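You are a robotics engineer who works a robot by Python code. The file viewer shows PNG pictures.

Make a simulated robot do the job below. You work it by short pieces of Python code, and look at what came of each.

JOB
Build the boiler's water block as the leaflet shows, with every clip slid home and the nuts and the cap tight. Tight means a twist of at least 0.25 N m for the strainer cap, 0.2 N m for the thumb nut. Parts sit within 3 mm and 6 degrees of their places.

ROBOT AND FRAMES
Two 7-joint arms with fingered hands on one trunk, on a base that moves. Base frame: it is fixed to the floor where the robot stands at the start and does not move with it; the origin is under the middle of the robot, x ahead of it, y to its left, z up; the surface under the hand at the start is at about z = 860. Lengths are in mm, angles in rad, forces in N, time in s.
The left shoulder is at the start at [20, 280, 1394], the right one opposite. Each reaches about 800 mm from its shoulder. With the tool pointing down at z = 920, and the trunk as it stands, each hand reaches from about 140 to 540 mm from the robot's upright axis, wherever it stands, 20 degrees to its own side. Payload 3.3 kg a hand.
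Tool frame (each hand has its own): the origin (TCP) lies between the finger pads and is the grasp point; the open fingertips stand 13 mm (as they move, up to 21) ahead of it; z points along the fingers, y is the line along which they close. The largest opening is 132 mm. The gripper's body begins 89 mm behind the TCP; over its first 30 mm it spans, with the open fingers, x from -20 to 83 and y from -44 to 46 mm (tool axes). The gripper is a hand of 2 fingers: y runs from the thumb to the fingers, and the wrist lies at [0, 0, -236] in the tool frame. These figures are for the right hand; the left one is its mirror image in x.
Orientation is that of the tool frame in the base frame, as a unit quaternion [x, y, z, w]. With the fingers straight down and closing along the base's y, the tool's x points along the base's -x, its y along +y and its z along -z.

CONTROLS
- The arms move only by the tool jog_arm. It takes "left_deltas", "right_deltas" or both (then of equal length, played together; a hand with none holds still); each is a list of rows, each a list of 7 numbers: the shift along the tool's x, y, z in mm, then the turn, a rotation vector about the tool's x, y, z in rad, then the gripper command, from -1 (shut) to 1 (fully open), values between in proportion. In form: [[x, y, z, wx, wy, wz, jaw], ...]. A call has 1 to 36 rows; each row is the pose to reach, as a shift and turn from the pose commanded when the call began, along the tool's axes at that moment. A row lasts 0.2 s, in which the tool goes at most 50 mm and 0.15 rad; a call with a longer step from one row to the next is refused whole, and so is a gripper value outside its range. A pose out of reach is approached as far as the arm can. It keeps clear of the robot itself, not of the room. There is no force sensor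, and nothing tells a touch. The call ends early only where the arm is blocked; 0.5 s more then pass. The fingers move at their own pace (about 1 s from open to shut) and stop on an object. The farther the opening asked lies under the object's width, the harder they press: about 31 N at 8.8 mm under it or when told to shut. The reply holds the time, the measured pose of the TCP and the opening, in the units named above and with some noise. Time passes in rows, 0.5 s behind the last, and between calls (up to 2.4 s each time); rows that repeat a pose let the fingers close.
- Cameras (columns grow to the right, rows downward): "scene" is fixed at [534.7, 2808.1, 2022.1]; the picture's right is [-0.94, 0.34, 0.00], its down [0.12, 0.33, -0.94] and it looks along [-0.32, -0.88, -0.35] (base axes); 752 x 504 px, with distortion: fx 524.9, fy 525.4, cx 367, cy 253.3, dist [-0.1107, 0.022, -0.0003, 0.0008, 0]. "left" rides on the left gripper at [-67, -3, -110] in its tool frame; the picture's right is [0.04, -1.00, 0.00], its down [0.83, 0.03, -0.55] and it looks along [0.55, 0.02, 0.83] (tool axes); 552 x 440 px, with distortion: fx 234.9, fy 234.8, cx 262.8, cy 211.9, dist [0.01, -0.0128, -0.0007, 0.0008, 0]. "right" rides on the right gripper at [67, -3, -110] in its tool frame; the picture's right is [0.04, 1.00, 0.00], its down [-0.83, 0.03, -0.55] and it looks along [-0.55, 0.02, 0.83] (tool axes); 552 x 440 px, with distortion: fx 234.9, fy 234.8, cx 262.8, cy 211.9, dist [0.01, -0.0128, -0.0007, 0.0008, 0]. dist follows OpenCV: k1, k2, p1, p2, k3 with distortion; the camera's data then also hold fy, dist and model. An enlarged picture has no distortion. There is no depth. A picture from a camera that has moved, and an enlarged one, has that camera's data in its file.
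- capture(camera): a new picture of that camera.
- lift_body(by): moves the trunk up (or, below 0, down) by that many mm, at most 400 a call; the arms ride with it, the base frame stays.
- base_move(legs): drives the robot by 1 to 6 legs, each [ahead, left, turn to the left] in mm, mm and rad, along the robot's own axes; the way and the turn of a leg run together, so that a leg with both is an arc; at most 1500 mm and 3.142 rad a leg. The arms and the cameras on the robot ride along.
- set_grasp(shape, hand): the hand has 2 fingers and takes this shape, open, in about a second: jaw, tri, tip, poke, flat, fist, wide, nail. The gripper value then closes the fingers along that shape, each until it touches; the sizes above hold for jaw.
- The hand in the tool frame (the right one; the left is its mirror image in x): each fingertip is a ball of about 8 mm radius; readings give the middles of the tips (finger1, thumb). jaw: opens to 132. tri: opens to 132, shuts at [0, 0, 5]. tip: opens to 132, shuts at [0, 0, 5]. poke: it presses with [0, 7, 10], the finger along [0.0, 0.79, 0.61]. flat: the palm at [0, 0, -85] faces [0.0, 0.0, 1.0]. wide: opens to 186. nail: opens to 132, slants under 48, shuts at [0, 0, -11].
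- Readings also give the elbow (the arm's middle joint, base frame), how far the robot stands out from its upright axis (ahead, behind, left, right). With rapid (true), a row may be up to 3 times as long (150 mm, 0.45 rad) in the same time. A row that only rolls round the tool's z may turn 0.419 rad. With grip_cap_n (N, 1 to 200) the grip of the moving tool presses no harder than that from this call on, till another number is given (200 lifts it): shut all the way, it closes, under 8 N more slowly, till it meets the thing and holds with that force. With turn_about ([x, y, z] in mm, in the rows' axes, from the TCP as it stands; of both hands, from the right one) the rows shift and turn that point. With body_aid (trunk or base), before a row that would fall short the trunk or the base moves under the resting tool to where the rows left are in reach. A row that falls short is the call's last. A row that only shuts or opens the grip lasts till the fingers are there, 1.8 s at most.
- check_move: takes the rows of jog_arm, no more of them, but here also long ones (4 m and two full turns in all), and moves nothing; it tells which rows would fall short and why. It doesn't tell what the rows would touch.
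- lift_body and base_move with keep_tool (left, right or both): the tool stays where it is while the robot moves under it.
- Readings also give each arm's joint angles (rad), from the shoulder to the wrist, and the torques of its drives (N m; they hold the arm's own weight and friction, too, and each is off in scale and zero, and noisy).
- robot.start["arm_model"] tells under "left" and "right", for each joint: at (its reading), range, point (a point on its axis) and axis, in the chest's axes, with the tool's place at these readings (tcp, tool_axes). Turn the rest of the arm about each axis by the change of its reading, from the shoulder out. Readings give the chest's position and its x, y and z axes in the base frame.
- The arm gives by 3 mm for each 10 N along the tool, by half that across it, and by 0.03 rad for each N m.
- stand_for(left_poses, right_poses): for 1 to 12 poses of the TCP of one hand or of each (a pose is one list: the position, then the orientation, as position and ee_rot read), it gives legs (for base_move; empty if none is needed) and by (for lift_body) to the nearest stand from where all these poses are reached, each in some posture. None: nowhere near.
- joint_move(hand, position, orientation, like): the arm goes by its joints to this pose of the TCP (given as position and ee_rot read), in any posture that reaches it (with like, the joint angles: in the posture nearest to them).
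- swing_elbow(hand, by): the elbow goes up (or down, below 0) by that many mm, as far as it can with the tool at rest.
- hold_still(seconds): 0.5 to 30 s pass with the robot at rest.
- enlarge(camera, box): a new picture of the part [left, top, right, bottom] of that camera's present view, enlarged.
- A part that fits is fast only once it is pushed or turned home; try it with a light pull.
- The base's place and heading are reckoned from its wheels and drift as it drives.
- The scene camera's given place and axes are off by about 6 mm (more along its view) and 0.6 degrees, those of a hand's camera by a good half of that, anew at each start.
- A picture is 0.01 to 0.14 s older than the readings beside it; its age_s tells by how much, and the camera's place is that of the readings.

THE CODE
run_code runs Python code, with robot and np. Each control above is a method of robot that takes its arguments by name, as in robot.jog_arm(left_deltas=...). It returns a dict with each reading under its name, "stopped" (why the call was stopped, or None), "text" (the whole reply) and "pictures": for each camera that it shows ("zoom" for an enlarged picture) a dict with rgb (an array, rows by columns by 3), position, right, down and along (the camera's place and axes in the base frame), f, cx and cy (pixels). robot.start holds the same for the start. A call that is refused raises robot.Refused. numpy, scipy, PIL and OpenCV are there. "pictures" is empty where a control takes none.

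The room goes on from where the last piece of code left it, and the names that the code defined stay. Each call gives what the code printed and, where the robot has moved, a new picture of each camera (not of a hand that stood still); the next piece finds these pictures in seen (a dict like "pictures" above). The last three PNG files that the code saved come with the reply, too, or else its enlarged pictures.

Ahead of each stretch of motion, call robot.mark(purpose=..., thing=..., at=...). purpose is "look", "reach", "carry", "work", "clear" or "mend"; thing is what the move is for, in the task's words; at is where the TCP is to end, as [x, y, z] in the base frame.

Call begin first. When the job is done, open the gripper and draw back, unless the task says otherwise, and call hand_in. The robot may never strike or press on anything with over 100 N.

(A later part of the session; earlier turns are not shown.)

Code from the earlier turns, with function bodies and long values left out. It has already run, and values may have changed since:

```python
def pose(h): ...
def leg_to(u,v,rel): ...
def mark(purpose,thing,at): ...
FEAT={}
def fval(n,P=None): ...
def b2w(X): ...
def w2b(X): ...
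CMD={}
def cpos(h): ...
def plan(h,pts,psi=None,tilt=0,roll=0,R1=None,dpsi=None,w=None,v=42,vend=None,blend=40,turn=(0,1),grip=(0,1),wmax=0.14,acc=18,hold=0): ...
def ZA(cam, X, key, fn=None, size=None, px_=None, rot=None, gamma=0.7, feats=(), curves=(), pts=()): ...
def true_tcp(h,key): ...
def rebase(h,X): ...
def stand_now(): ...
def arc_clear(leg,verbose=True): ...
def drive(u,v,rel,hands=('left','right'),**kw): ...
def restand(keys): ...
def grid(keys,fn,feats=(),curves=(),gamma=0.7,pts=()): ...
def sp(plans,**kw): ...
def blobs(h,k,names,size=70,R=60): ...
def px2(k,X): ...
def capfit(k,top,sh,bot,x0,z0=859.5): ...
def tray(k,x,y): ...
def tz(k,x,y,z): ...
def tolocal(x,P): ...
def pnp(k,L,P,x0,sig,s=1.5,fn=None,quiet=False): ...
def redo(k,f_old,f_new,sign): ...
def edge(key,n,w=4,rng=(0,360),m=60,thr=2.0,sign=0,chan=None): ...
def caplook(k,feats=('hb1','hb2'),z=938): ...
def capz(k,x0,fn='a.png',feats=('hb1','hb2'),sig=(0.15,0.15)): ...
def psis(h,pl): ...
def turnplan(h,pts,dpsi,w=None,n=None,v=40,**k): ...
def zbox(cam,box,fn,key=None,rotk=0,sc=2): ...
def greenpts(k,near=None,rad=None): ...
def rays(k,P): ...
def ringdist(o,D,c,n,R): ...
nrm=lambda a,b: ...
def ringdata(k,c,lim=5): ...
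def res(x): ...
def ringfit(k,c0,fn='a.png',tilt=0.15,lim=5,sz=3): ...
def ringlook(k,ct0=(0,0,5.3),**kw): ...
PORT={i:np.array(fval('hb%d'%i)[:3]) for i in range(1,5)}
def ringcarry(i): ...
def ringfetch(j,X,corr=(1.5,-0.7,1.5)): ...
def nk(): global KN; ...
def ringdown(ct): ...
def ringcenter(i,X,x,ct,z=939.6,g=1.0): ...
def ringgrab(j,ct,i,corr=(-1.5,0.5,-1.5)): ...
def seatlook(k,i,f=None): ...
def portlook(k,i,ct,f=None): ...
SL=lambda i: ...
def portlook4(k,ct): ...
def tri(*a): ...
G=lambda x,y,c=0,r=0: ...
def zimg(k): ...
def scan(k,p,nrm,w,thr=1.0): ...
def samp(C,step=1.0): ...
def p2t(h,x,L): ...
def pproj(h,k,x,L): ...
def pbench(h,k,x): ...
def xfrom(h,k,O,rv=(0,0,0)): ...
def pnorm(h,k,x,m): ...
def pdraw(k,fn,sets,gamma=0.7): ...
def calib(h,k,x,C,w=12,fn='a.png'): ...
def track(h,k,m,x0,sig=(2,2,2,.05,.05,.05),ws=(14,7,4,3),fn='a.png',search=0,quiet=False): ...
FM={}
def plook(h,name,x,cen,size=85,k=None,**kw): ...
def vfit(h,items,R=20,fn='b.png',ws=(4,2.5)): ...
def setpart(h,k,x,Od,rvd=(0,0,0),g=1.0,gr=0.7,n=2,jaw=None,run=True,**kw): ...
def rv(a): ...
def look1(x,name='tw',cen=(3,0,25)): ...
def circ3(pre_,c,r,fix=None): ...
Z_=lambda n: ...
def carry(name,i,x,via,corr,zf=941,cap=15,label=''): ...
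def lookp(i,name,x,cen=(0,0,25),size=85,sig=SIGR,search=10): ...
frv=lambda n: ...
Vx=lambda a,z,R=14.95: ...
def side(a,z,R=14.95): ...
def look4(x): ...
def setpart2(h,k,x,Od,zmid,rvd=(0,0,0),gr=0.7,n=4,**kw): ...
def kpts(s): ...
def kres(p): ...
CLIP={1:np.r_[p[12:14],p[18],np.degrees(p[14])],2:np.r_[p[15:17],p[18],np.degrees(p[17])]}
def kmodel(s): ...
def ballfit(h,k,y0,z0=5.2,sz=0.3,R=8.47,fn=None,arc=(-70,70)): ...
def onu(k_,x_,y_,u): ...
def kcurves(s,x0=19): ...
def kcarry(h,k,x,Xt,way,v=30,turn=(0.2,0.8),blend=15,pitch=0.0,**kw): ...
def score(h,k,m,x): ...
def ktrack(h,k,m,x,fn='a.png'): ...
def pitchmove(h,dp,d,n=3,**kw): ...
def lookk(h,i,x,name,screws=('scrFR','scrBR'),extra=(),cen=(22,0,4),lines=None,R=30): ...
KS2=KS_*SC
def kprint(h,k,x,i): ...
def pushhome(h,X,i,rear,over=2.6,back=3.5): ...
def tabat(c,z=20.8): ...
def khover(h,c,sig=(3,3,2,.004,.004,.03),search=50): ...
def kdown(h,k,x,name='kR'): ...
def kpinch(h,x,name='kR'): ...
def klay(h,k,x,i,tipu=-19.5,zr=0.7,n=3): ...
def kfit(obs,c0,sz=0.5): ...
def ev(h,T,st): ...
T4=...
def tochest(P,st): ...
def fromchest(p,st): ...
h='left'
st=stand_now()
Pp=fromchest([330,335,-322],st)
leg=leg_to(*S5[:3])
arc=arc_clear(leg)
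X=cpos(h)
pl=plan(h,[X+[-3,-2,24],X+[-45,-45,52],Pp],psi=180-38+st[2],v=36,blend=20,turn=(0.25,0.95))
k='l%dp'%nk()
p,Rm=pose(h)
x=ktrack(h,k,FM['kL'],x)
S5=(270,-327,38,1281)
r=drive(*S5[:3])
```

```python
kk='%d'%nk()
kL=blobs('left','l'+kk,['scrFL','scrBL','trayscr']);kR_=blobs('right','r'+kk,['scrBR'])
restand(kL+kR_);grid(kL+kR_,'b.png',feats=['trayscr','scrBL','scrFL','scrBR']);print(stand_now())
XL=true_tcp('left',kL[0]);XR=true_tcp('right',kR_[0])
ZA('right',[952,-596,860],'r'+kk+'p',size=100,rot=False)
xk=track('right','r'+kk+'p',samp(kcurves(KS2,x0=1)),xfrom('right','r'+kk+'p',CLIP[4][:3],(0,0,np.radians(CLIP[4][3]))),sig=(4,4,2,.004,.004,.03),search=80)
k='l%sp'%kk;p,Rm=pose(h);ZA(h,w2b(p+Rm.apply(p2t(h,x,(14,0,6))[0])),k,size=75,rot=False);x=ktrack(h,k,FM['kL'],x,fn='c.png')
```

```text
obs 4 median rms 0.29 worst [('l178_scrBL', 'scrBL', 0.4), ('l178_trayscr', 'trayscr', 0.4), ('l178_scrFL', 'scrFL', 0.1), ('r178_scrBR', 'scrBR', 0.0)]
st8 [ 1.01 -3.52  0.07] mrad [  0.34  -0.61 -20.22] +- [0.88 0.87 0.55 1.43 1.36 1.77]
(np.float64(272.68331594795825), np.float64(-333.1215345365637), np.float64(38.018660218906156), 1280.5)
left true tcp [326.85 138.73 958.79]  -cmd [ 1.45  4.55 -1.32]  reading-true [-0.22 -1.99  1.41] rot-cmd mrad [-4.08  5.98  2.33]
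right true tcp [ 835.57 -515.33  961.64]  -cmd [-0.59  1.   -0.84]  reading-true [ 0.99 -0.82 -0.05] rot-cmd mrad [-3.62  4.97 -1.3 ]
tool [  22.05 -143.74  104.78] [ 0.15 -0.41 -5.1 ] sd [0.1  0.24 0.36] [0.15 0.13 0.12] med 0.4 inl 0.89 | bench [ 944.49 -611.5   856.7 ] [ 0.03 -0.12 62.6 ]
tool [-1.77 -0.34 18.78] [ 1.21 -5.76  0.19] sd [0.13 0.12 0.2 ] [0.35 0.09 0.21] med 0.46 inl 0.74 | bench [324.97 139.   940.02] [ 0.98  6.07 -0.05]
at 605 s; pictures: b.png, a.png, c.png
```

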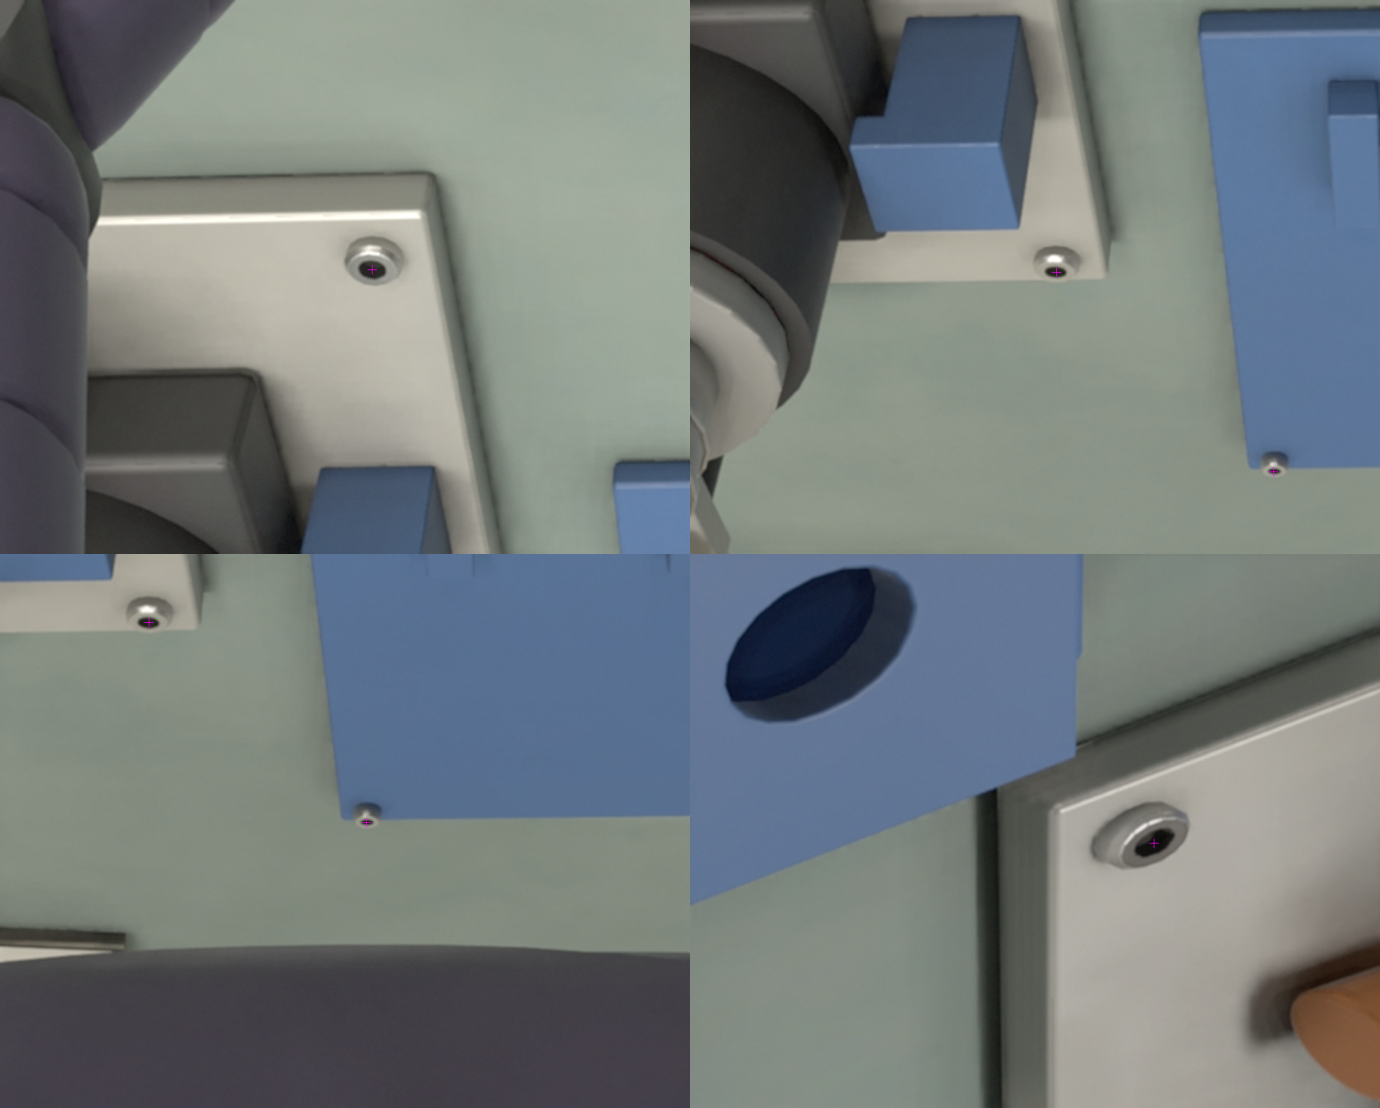

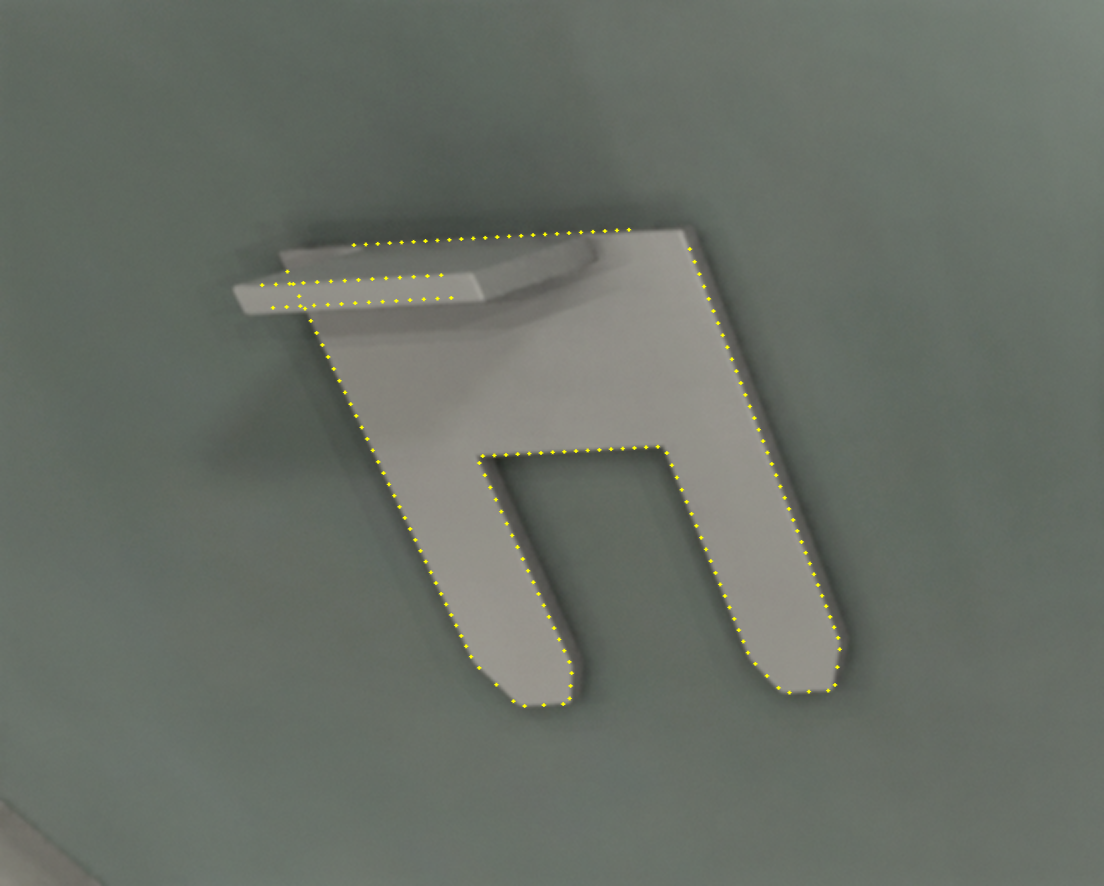

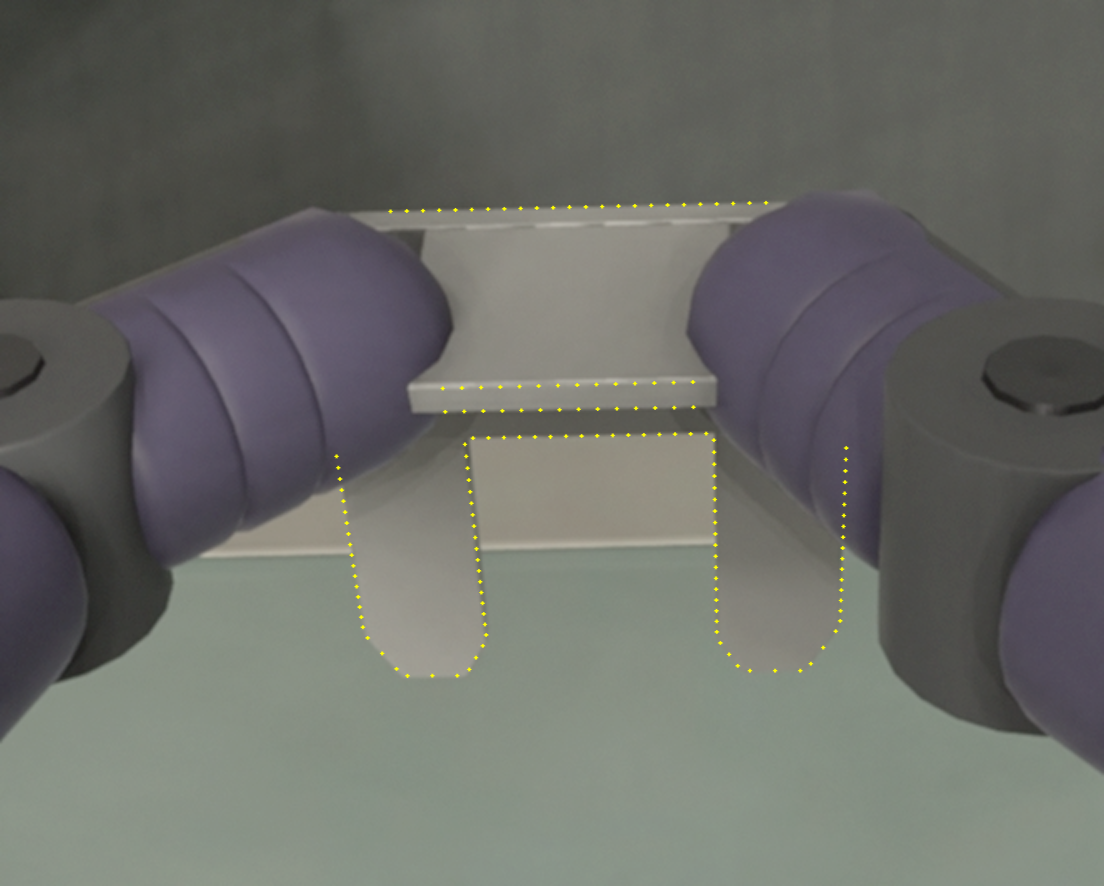

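```python
CLIP[4]=np.array([944.5,-611.5,856.8,62.6]);rebase('right',XR)
P=FM['tw']['P'];print('3-way template extent',P.min(0).round(1),P.max(0).round(1))
print([ (n,np.round(fval(n),1).tolist()) for n in FEAT if n.startswith(('st','rf','cap','sl')) ])
v1=PORT[1][1];mark('carry','clip for port 1 (3-way valve)',[500,v1,944])
r=kcarry(h,k,x,XL,[[362,30,938],[420,-72,933],[464,v1+5,929.5],[482,v1,928],[498,v1,925.5]],v=34,pitch=0.09,grip_cap_n=15)
```

```text
3-way template extent [-18.8 -16.8   0.2] [27.  16.3 53.4]
[('studB', [630.0, 5.0, 937.5]), ('studF', [498.0, 5.0, 937.5]), ('sleeve', [564.0, -70.0, 929.9]), ('slO', [564.0, -70.0, 929.9, 17.0]), ('slIn', [564.0, -70.0, 929.9, 11.8]), ('stB', [630.0, 5.0, 937.5, 2.0]), ('stF', [498.0, 5.0, 937.5, 2.0]), ('rfL1', [548.3, -109.9, 923.4, 548.3, -105.3, 923.4]), ('rfR1', [548.3, -142.3, 923.4, 548.3, -146.9, 923.4]), ('rfL2', [548.3, -163.8, 923.4, 548.3, -159.2, 923.4]), ('rfR2', [548.3, -196.2, 923.4, 548.3, -200.8, 923.4]), ('rfL3', [548.3, -217.7, 923.4, 548.3, -213.1, 923.4]), ('rfR3', [548.3, -250.1, 923.4, 548.3, -254.7, 923.4]), ('rfL4', [548.3, -271.5, 923.4, 548.3, -266.9, 923.4]), ('rfR4', [548.3, -303.9, 923.4, 548.3, -308.5, 923.4])]
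[ 1.6  0.1 18.8] [[328.0, 131.0, 940.0], [336.0, 106.0, 939.0], [347.0, 75.0, 939.0], [357.0, 44.0, 938.0], [371.0, 14.0, 937.0], [387.0, -15.0, 936.0], [404.0, -43.0, 934.0], [421.0, -72.0, 933.0], [442.0, -97.0, 931.0], [465.0, -120.0, 929.0], [490.0, -126.0, 927.0], [498.0, -126.0, 926.0]]
left uvz [ 500.96 -129.02  945.71] psi 180.21 lean(mrad) [  8.83 -18.92] w 15.5 tips [[0.4, 14.4, 4.4], [0.7, -14.8, 3.8]]
   q [1.744, -0.113, -1.887, 1.703, -1.196, 0.115, 1.152] tau [12.23, 0.9, 5.2, 0.1, 0.06, -0.06, 0.04] elbow [ 376.   29. 1319.] chest z 1279.9 t 608.0
   meas-cmd [ 1.39 -2.95  1.42] rot mrad [-1.84  7.19  1.47] rows 12
None
at 608 s; pictures: scene, left
```

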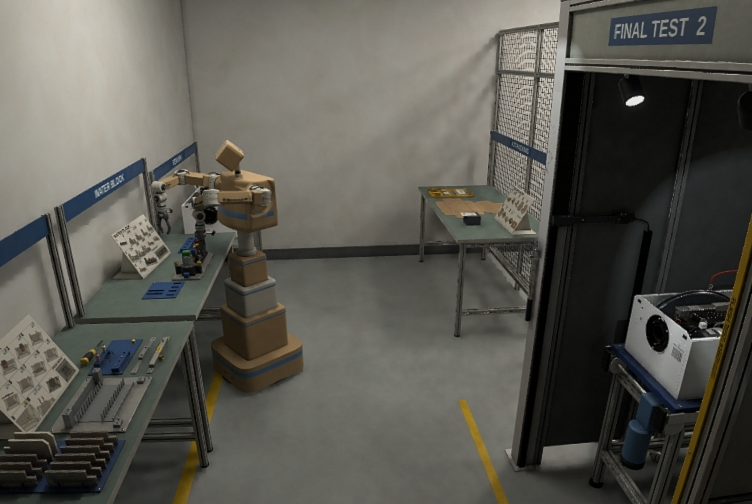

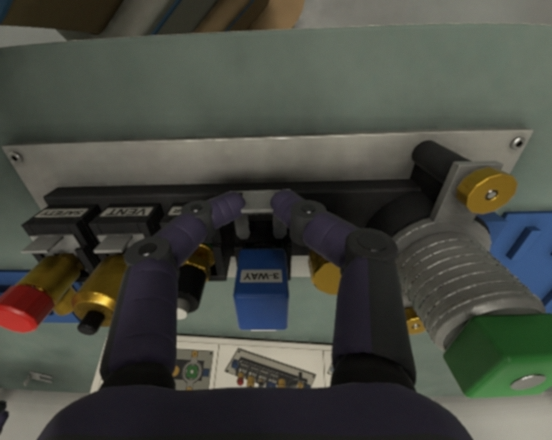

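```python
k,x=lookk('left',1,x,'kL',screws=('scrFL','scrFR'),extra=[])
```

```text
obs 5 median rms 2.06 worst [('l179_scrFR', 'scrFR', 2.6), ('l179_scrFL', 'scrFL', 1.9), ('l179s', 'rfR1', 0.8), ('l179s', 'roR1', 0.7), ('l179s', 'roL1', 0.6)]
v204 [0.62 0.06 0.15] mrad [ 2.95 -0.97  0.11] +- [0.15 0.06 0.06 0.67 1.87 0.64]
roV 21.884001391563473
left true tcp [ 500.45 -127.03  944.6 ]  -cmd [ 0.87 -0.96  0.3 ]  reading-true [ 0.52 -1.99  1.12] rot-cmd mrad [-0.29  9.01  2.79]
tool [-1.85 -0.11 19.06] [ 1.85 -6.55 -0.28] sd [0.14 0.11 0.22] [0.34 0.1  0.2 ] med 0.51 inl 0.63 | bench [ 498.74 -127.25  925.52] [0.86 6.12 0.51]
clip rear [-65.2   -1.13   8.42] tips [-23.64  -0.72   3.97] at shelf edge 5.25 roll,pitch,yaw [0.86 6.12 0.51]
at 608 s; pictures: b.png, a.png
```

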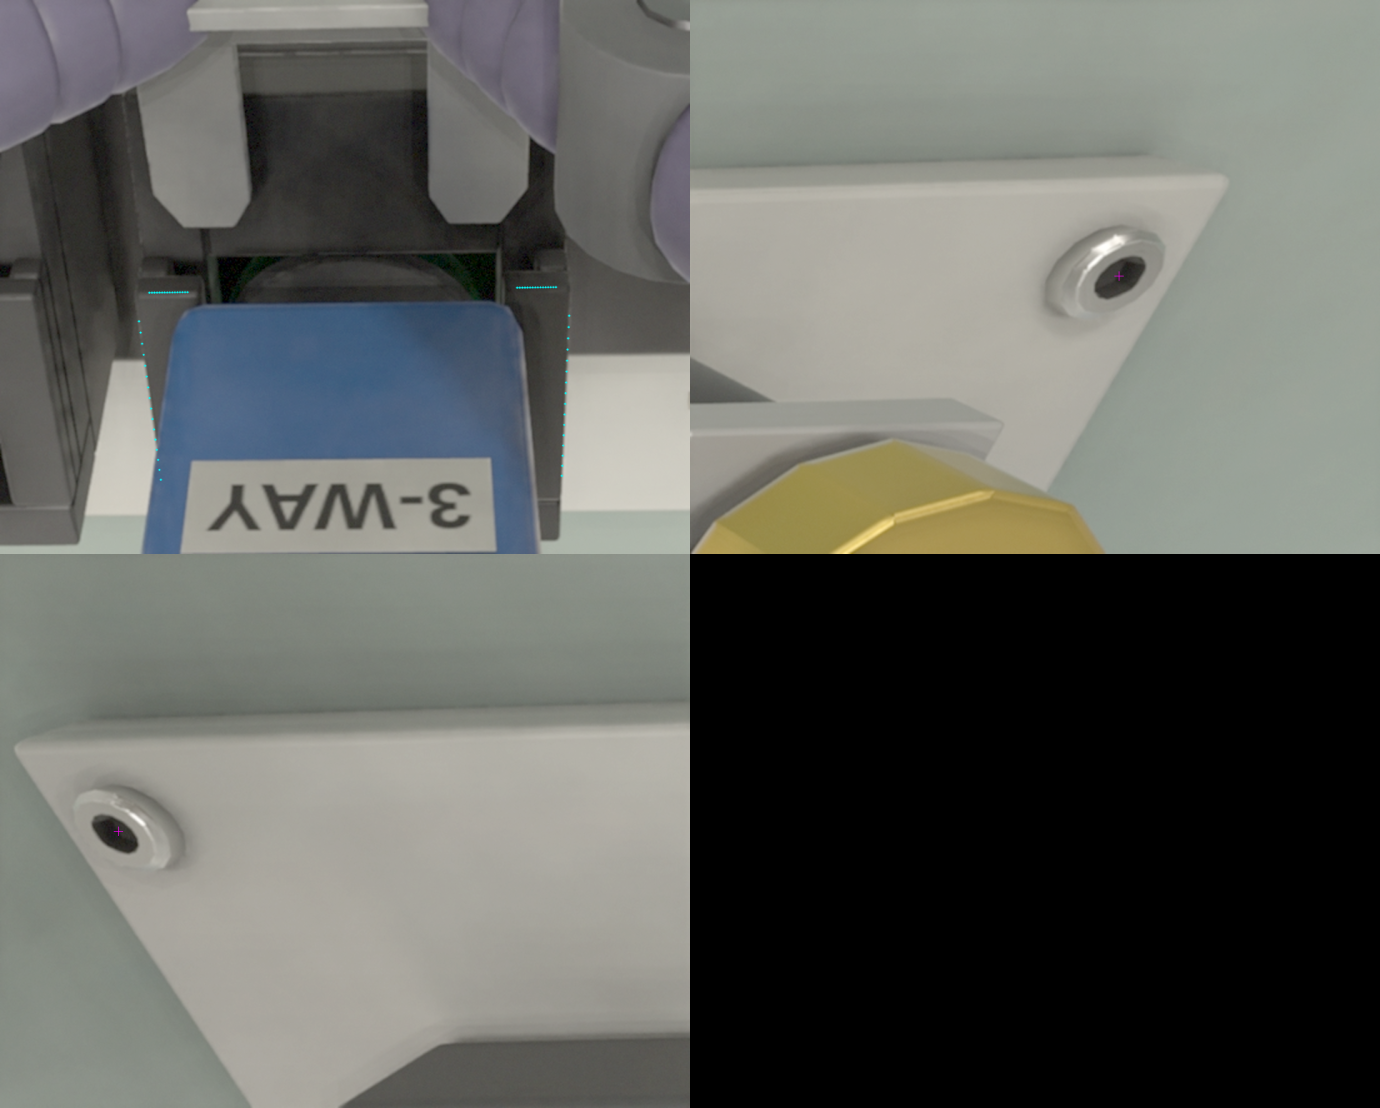

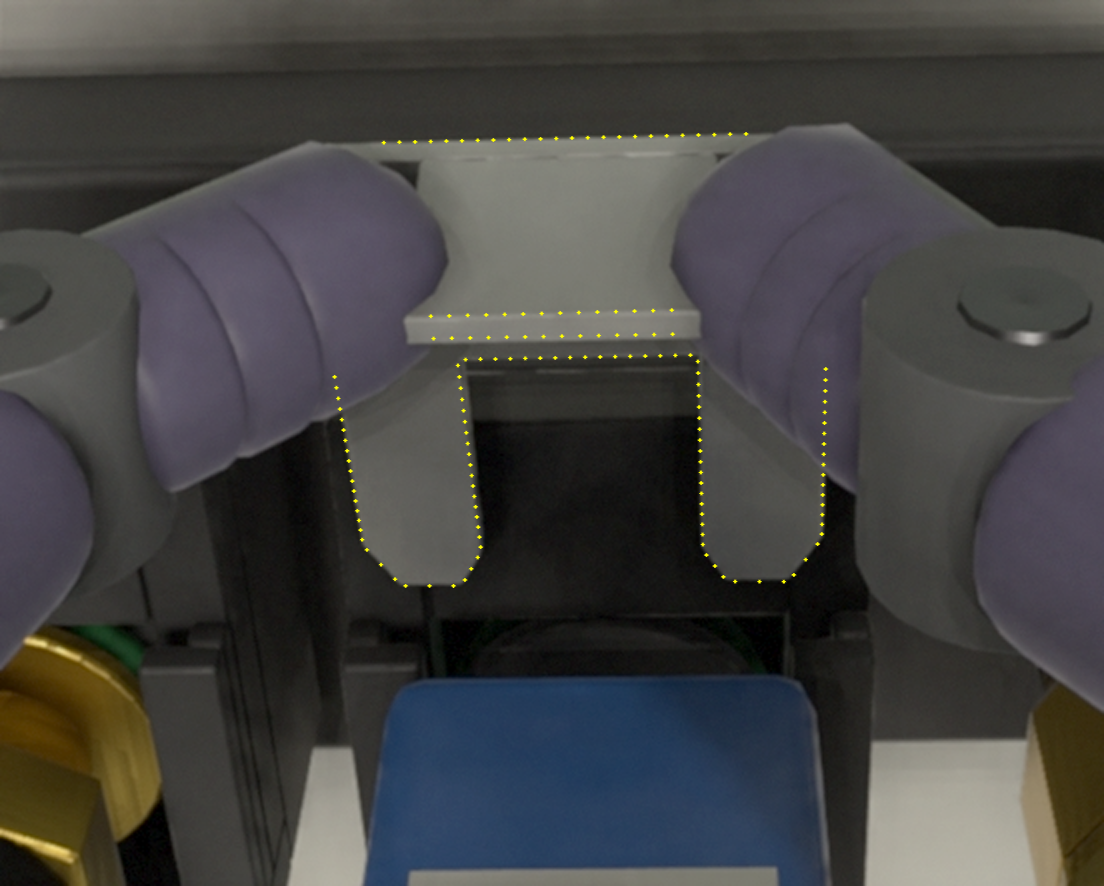

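```python
mn=samp(kcurves(KS2))
for nm,m in(('kL',FM['kL']),('kR',FM['kR']),('nom',mn)):
    y=track(h,k,m,x,sig=(2,2,2,.05,.08,.05),ws=(6,4,3),fn=None);kprint(h,k,y,1)
    y0=x.copy();y0[3]=np.radians(0.9);y=track(h,k,m,y0,sig=(2,2,2,.003,.08,.05),ws=(6,4,3),fn=None);kprint(h,k,y,1);print()
```

```text
tool [-1.85 -0.11 19.07] [ 1.85 -6.55 -0.28] sd [0.14 0.11 0.22] [0.34 0.1  0.2 ] med 0.51 inl 0.64 | bench [ 498.74 -127.25  925.52] [0.86 6.12 0.51]
clip rear [-65.2   -1.13   8.42] tips [-23.64  -0.72   3.97] at shelf edge 5.25 roll,pitch,yaw [0.86 6.12 0.51]
tool [-1.73 -0.3  19.26] [ 1.02 -6.54  0.07] sd [0.15 0.1  0.24] [0.16 0.11 0.18] med 0.6 inl 0.62 | bench [ 498.86 -127.07  925.32] [0.03 6.11 0.16]
clip rear [-65.08  -0.94   8.22] tips [-23.52  -0.82   3.77] at shelf edge 5.07 roll,pitch,yaw [0.03 6.11 0.16]

tool [-2.37 -0.22 18.23] [ 1.71 -6.91 -0.11] sd [0.13 0.13 0.21] [0.32 0.08 0.22] med 0.46 inl 0.77 | bench [ 498.22 -127.13  926.35] [0.72 6.48 0.34]
clip rear [-65.73  -1.     9.25] tips [-24.19  -0.72   4.54] at shelf edge 5.84 roll,pitch,yaw [0.72 6.48 0.34]
tool [-2.35 -0.57 18.24] [ 0.95 -6.91  0.4 ] sd [0.13 0.12 0.19] [0.16 0.08 0.19] med 0.48 inl 0.7 | bench [ 498.23 -126.78  926.33] [-0.05  6.48 -0.17]
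clip rear [-65.71  -0.65   9.23] tips [-24.18  -0.78   4.52] at shelf edge 5.82 roll,pitch,yaw [-0.05  6.48 -0.17]

tool [-2.3   0.19 18.47] [ 2.57 -6.56 -0.87] sd [0.16 0.13 0.26] [0.41 0.12 0.23] med 0.8 inl 0.54 | bench [ 498.28 -127.54  926.12] [1.57 6.13 1.11]
clip rear [-65.66  -1.42   9.02] tips [-24.11  -0.55   4.57] at shelf edge 5.79 roll,pitch,yaw [1.57 6.13 1.11]
tool [-2.28 -0.5  18.49] [ 0.92 -6.56  0.14] sd [0.14 0.13 0.23] [0.17 0.11 0.22] med 0.61 inl 0.49 | bench [ 498.3  -126.86  926.08] [-0.07  6.13  0.09]
clip rear [-65.64  -0.73   8.98] tips [-24.08  -0.67   4.52] at shelf edge 5.76 roll,pitch,yaw [-0.07  6.13  0.09]
at 608 s; pictures: none, as the robot has not moved
```

```python
y0=x.copy();y0[3]=np.radians(0.9);x=track(h,k,FM['kL'],y0,sig=(2,2,2,.003,.08,.05),ws=(6,4,3),fn=None)
r=klay(h,k,x,1,zr=0.7);print(r['stopped'])
xg=x.copy();xg[4]=np.radians(-1);xg[0]=-0.5;xg[2]=19.6
k,x=lookk('left',1,xg,'kL',screws=('scrFL','scrFR'),extra=[])
```

```text
tool [-1.73 -0.3  19.26] [ 1.02 -6.54  0.07] sd [0.15 0.1  0.24] [0.16 0.11 0.18] med 0.6 inl 0.62 | bench [ 498.86 -127.07  925.32] [0.03 6.11 0.16]
lay [ 2.26  0.94 -7.35] [-0.02 -0.   -0.13]
left uvz [ 503.   -127.79  938.52] psi 180.21 lean(mrad) [  8.83 -18.92] w 15.5 tips [[0.4, 14.4, 4.4], [0.7, -14.8, 3.8]]
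   q [1.728, -0.117, -1.902, 1.684, -1.185, 0.103, 1.136] tau [11.71, 1.33, 4.99, 0.04, 0.02, -0.09, 0.01] elbow [ 379.   27. 1315.] chest z 1279.9 t 608.9
   meas-cmd [ 0.29 -1.71  1.27] rot mrad [-1.52  7.19  3.73] rows 3
None
obs 6 median rms 2.45 worst [('l180_scrFR', 'scrFR', 4.1), ('l180s', 'rfR1', 3.6), ('l180s', 'rfL1', 2.7), ('l180_scrFL', 'scrFL', 1.0), ('l180s', 'roR1', 0.8)]
v205 [ 1.32  0.41 -0.26] mrad [ 1.19 -0.93  2.42] +- [0.14 0.06 0.06 0.67 1.87 0.5 ]
roV 21.846572947207406
left true tcp [ 502.77 -125.65  938.15]  -cmd [0.06 0.43 0.9 ]  reading-true [ 0.24 -2.14  0.37] rot-cmd mrad [-1.01  7.6   7.15]
tool [-0.97 -0.25 19.19] [ 1.67 -2.89 -0.1 ] sd [0.14 0.12 0.22] [0.4  0.11 0.21] med 0.5 inl 0.7 | bench [ 501.97 -125.75  918.95] [0.63 2.38 0.48]
clip rear [-61.98   0.38   1.85] tips [-20.21   0.74   0.12] at shelf edge 0.76 roll,pitch,yaw [0.63 2.38 0.48]
at 609 s; pictures: scene, left, b.png, a.png
```

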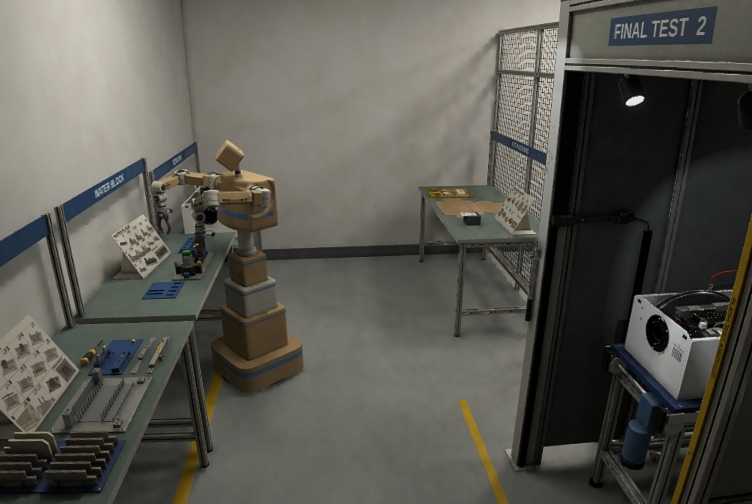

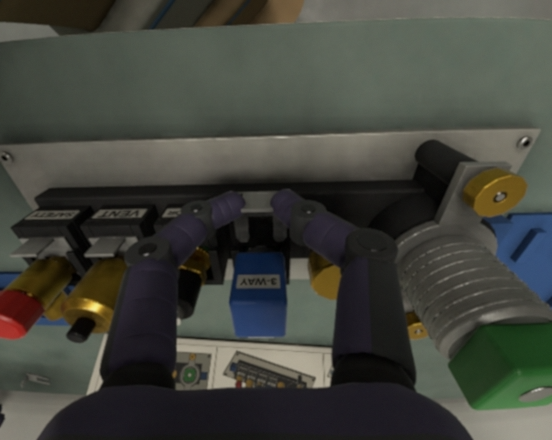

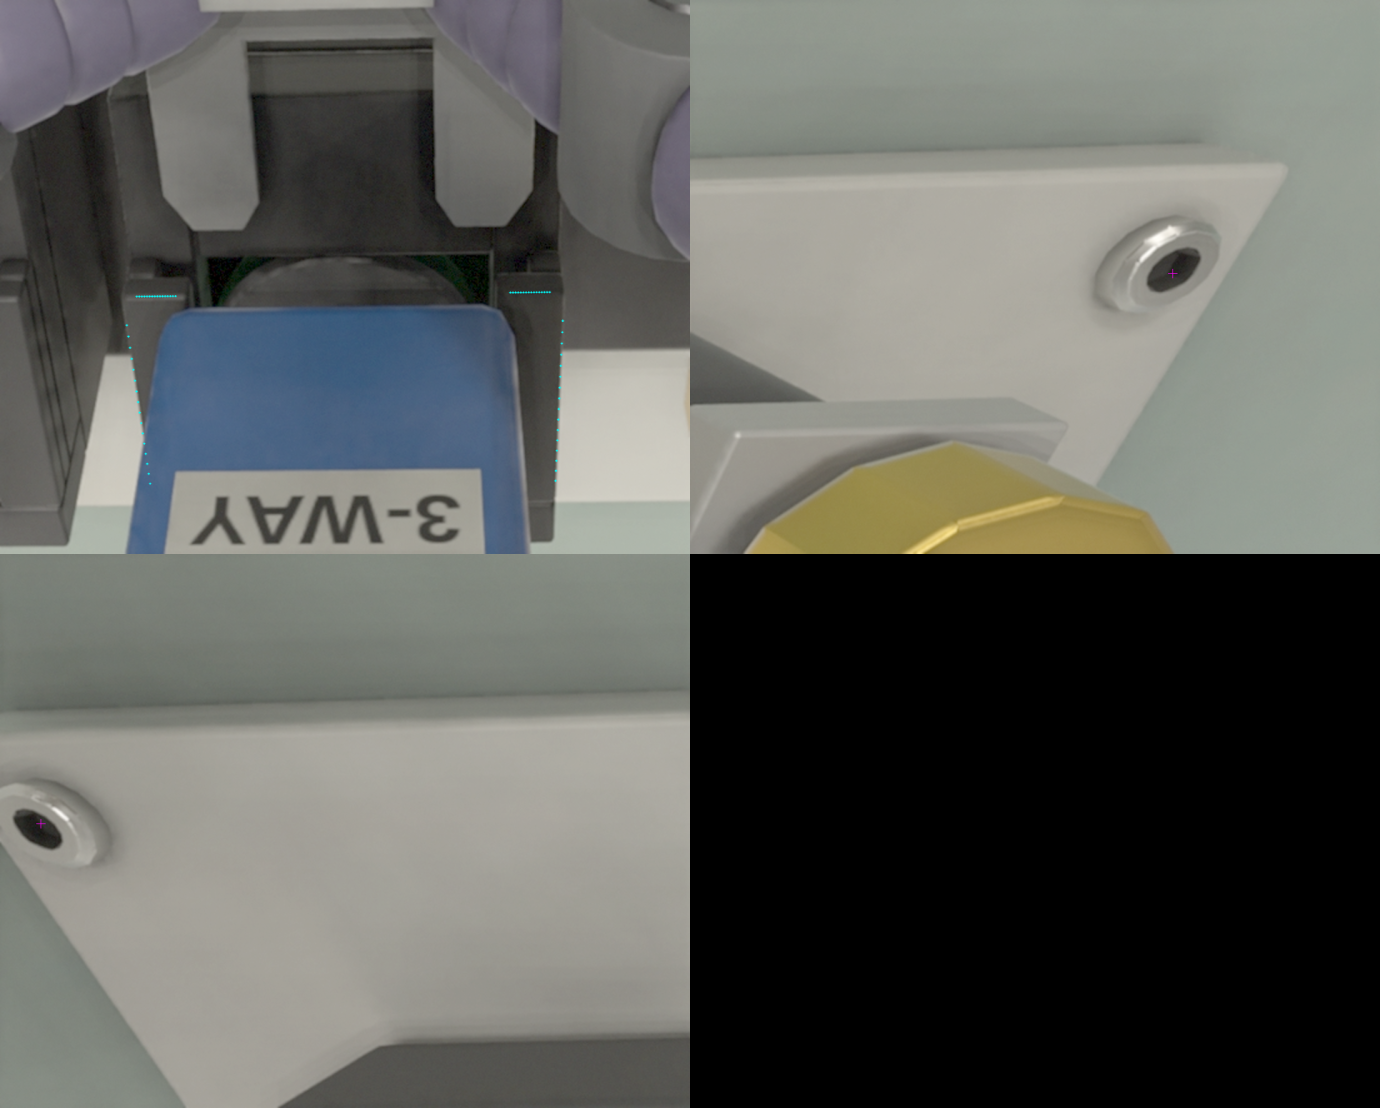

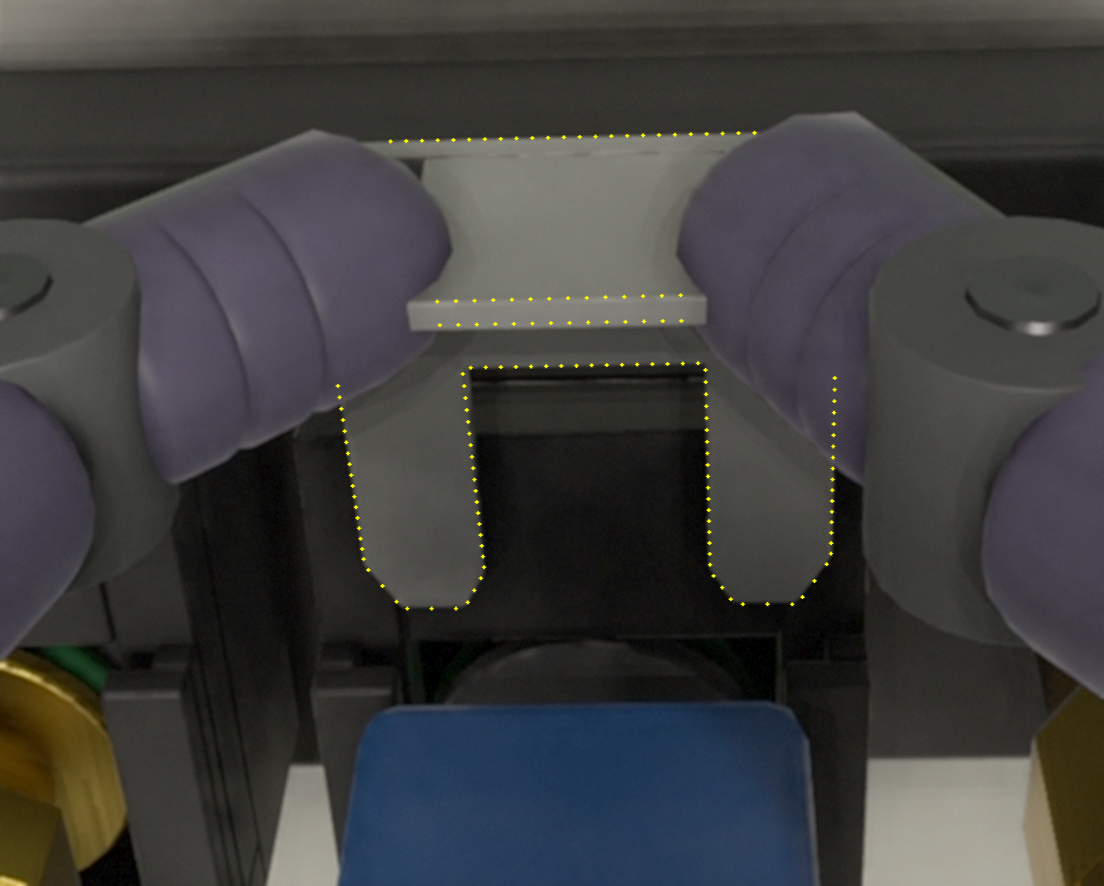

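```python
X=true_tcp(h,k);rebase(h,X);R0=CMD[h][1]
mark('work','clip of port 1 (3-way valve)',X+[27,-0.6,-1.5])
pl=[(b2w(X+d),R0,-1) for d in np.array([[1.5,-0.6,-1.4],[4.5,-0.6,-1.5],[8.5,-0.6,-1.5],[12,-0.6,-1.5]])]
r=sp({h:pl},grip_cap_n=15);print(r['stopped'])
xg=x.copy();xg[4]=np.radians(-1);xg[0]=-0.5;xg[2]=19.3
k,x=lookk('left',1,xg,'kL',screws=('scrFL',),extra=[])
```

```text
left true tcp [ 502.77 -125.65  938.15]  -cmd [0.06 0.43 0.9 ]  reading-true [ 0.24 -2.14  0.37] rot-cmd mrad [-1.01  7.6   7.15]
left uvz [ 515.8  -127.36  937.02] psi 180.21 lean(mrad) [  9.12 -20.9 ] w 15.6 tips [[0.4, 14.4, 4.4], [0.7, -14.8, 3.8]]
   q [1.724, -0.145, -1.913, 1.604, -1.18, 0.127, 1.091] tau [11.75, 0.38, 4.86, -0.64, -0.03, 0.01, 0.0] elbow [ 380.   21. 1313.] chest z 1279.9 t 610.1
   meas-cmd [ 1.04 -1.11  0.38] rot mrad [-3.5   6.91  3.71] rows 4
None
obs 5 median rms 2.73 worst [('l181_scrFL', 'scrFL', 3.7), ('l181s', 'rfR1', 2.8), ('l181s', 'rfL1', 2.4), ('l181s', 'roR1', 1.8), ('l181s', 'roL1', 0.7)]
v206 [0.66 1.41 1.09] mrad [-4.37  1.15  3.02] +- [0.21 0.15 0.26 1.43 1.94 1.19]
roV 22.00224799149444
left true tcp [ 514.74 -125.43  936.77]  -cmd [-0.03  0.81  0.12]  reading-true [ 1.06 -1.92  0.25] rot-cmd mrad [-5.55  7.07  6.48]
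tool [-0.92 -0.16 18.17] [ 2.29 -1.1  -0.19] sd [0.14 0.14 0.22] [0.5  0.12 0.28] med 0.65 inl 0.6 | bench [ 513.99 -125.69  918.59] [0.99 0.57 0.55]
clip rear [-49.95   0.44   1.49] tips [-8.16  0.84  1.08] at shelf edge 1.35 roll,pitch,yaw [0.99 0.57 0.55]
at 610 s; pictures: scene, left, b.png, a.png
```

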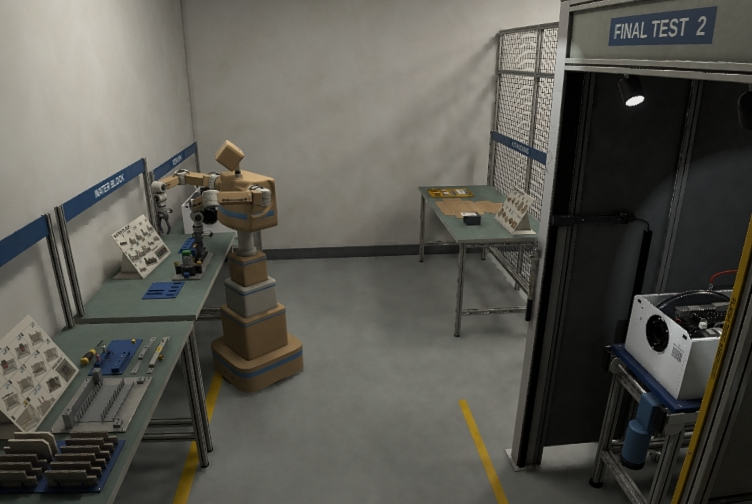

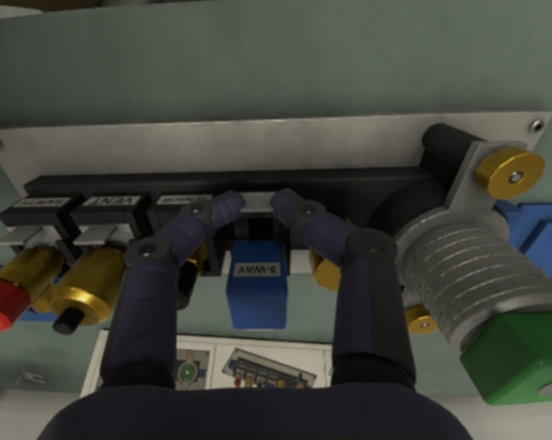

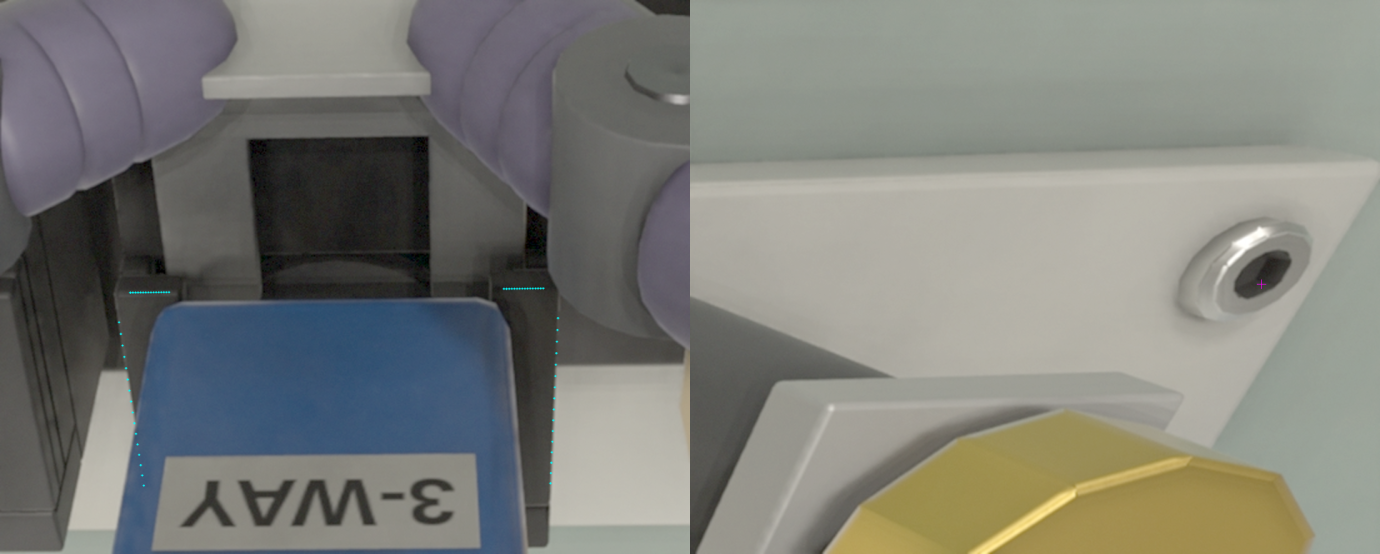

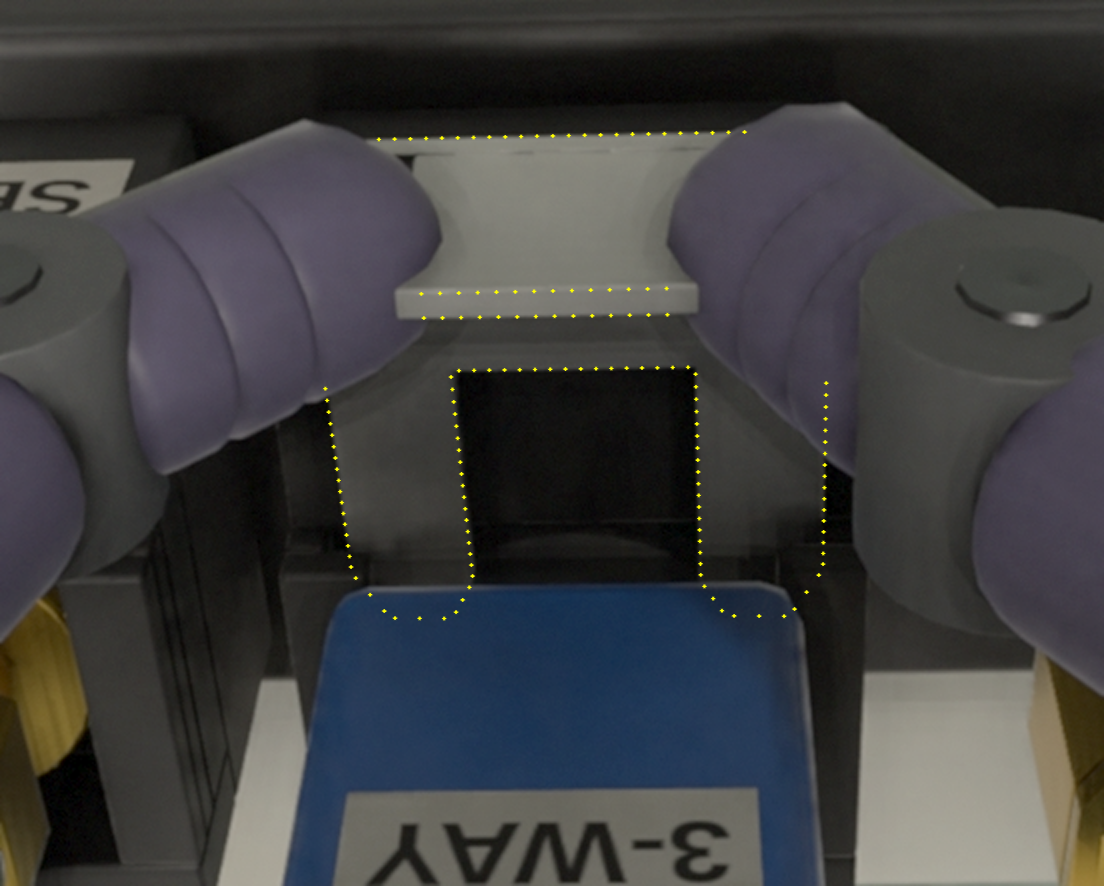

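```python
p0,R0=CMD[h];X=cpos(h)
pl=[(b2w(X+d),R0,-1) for d in np.array([[2.5,-0.8,0],[6.5,-0.8,0],[10.5,-0.8,0],[14,-0.8,0]])]
r=sp({h:pl},grip_cap_n=15);print(r['stopped'])
m=FM['kL'];keep=(m['P'][:,0]<23)&~((np.abs(m['P'][:,1])>15));FM['kLs']={a:m[a][keep] for a in m}
xg=x.copy();xg[3]=np.radians(1);xg[0]=-0.4;xg[2]=19.2
k,x=lookk('left',1,xg,'kLs',screws=('scrFL',),extra=[],cen=(14,0,4),lines=['rfR1','roL1','roR1'])
```

```text
left uvz [ 527.19 -129.21  936.93] psi 180.21 lean(mrad) [  8.83 -18.92] w 15.6 tips [[0.4, 14.4, 4.4], [0.7, -14.8, 3.8]]
   q [1.723, -0.178, -1.922, 1.527, -1.176, 0.155, 1.052] tau [11.5, 0.66, 4.73, -0.41, 0.03, -0.04, -0.01] elbow [ 386.   11. 1313.] chest z 1279.9 t 611.1
   meas-cmd [-1.57 -2.17  0.28] rot mrad [-1.52  7.19  3.73] rows 4
None
obs 4 median rms 0.63 worst [('l182s', 'roR1', 2.2), ('l182s', 'rfR1', 0.5), ('l182s', 'roL1', 0.2), ('l182_scrFL', 'scrFL', 0.0)]
v207 [ 0.15  1.72 -0.4 ] mrad [ 0.   -0.17 -1.12] +- [0.21 0.14 0.28 1.48 1.94 1.09]
roV 21.89628780314507
left true tcp [ 526.79 -126.83  936.2 ]  -cmd [-1.98  0.22 -0.45]  reading-true [ 0.4  -2.39  0.73] rot-cmd mrad [-1.75  8.35  3.29]
tool [-1.27 -0.33 17.58] [ 0.96 -1.25  0.32] sd [0.22 0.38 0.36] [1.87 0.11 1.16] med 0.33 inl 0.92 | bench [ 525.67 -126.83  918.61] [-0.12  0.78 -0.15]
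clip rear [-38.27  -0.71   1.51] tips [ 3.52 -0.82  0.94] at shelf edge 1.47 roll,pitch,yaw [-0.12  0.78 -0.15]
at 611 s; pictures: scene, left, b.png, a.png
```

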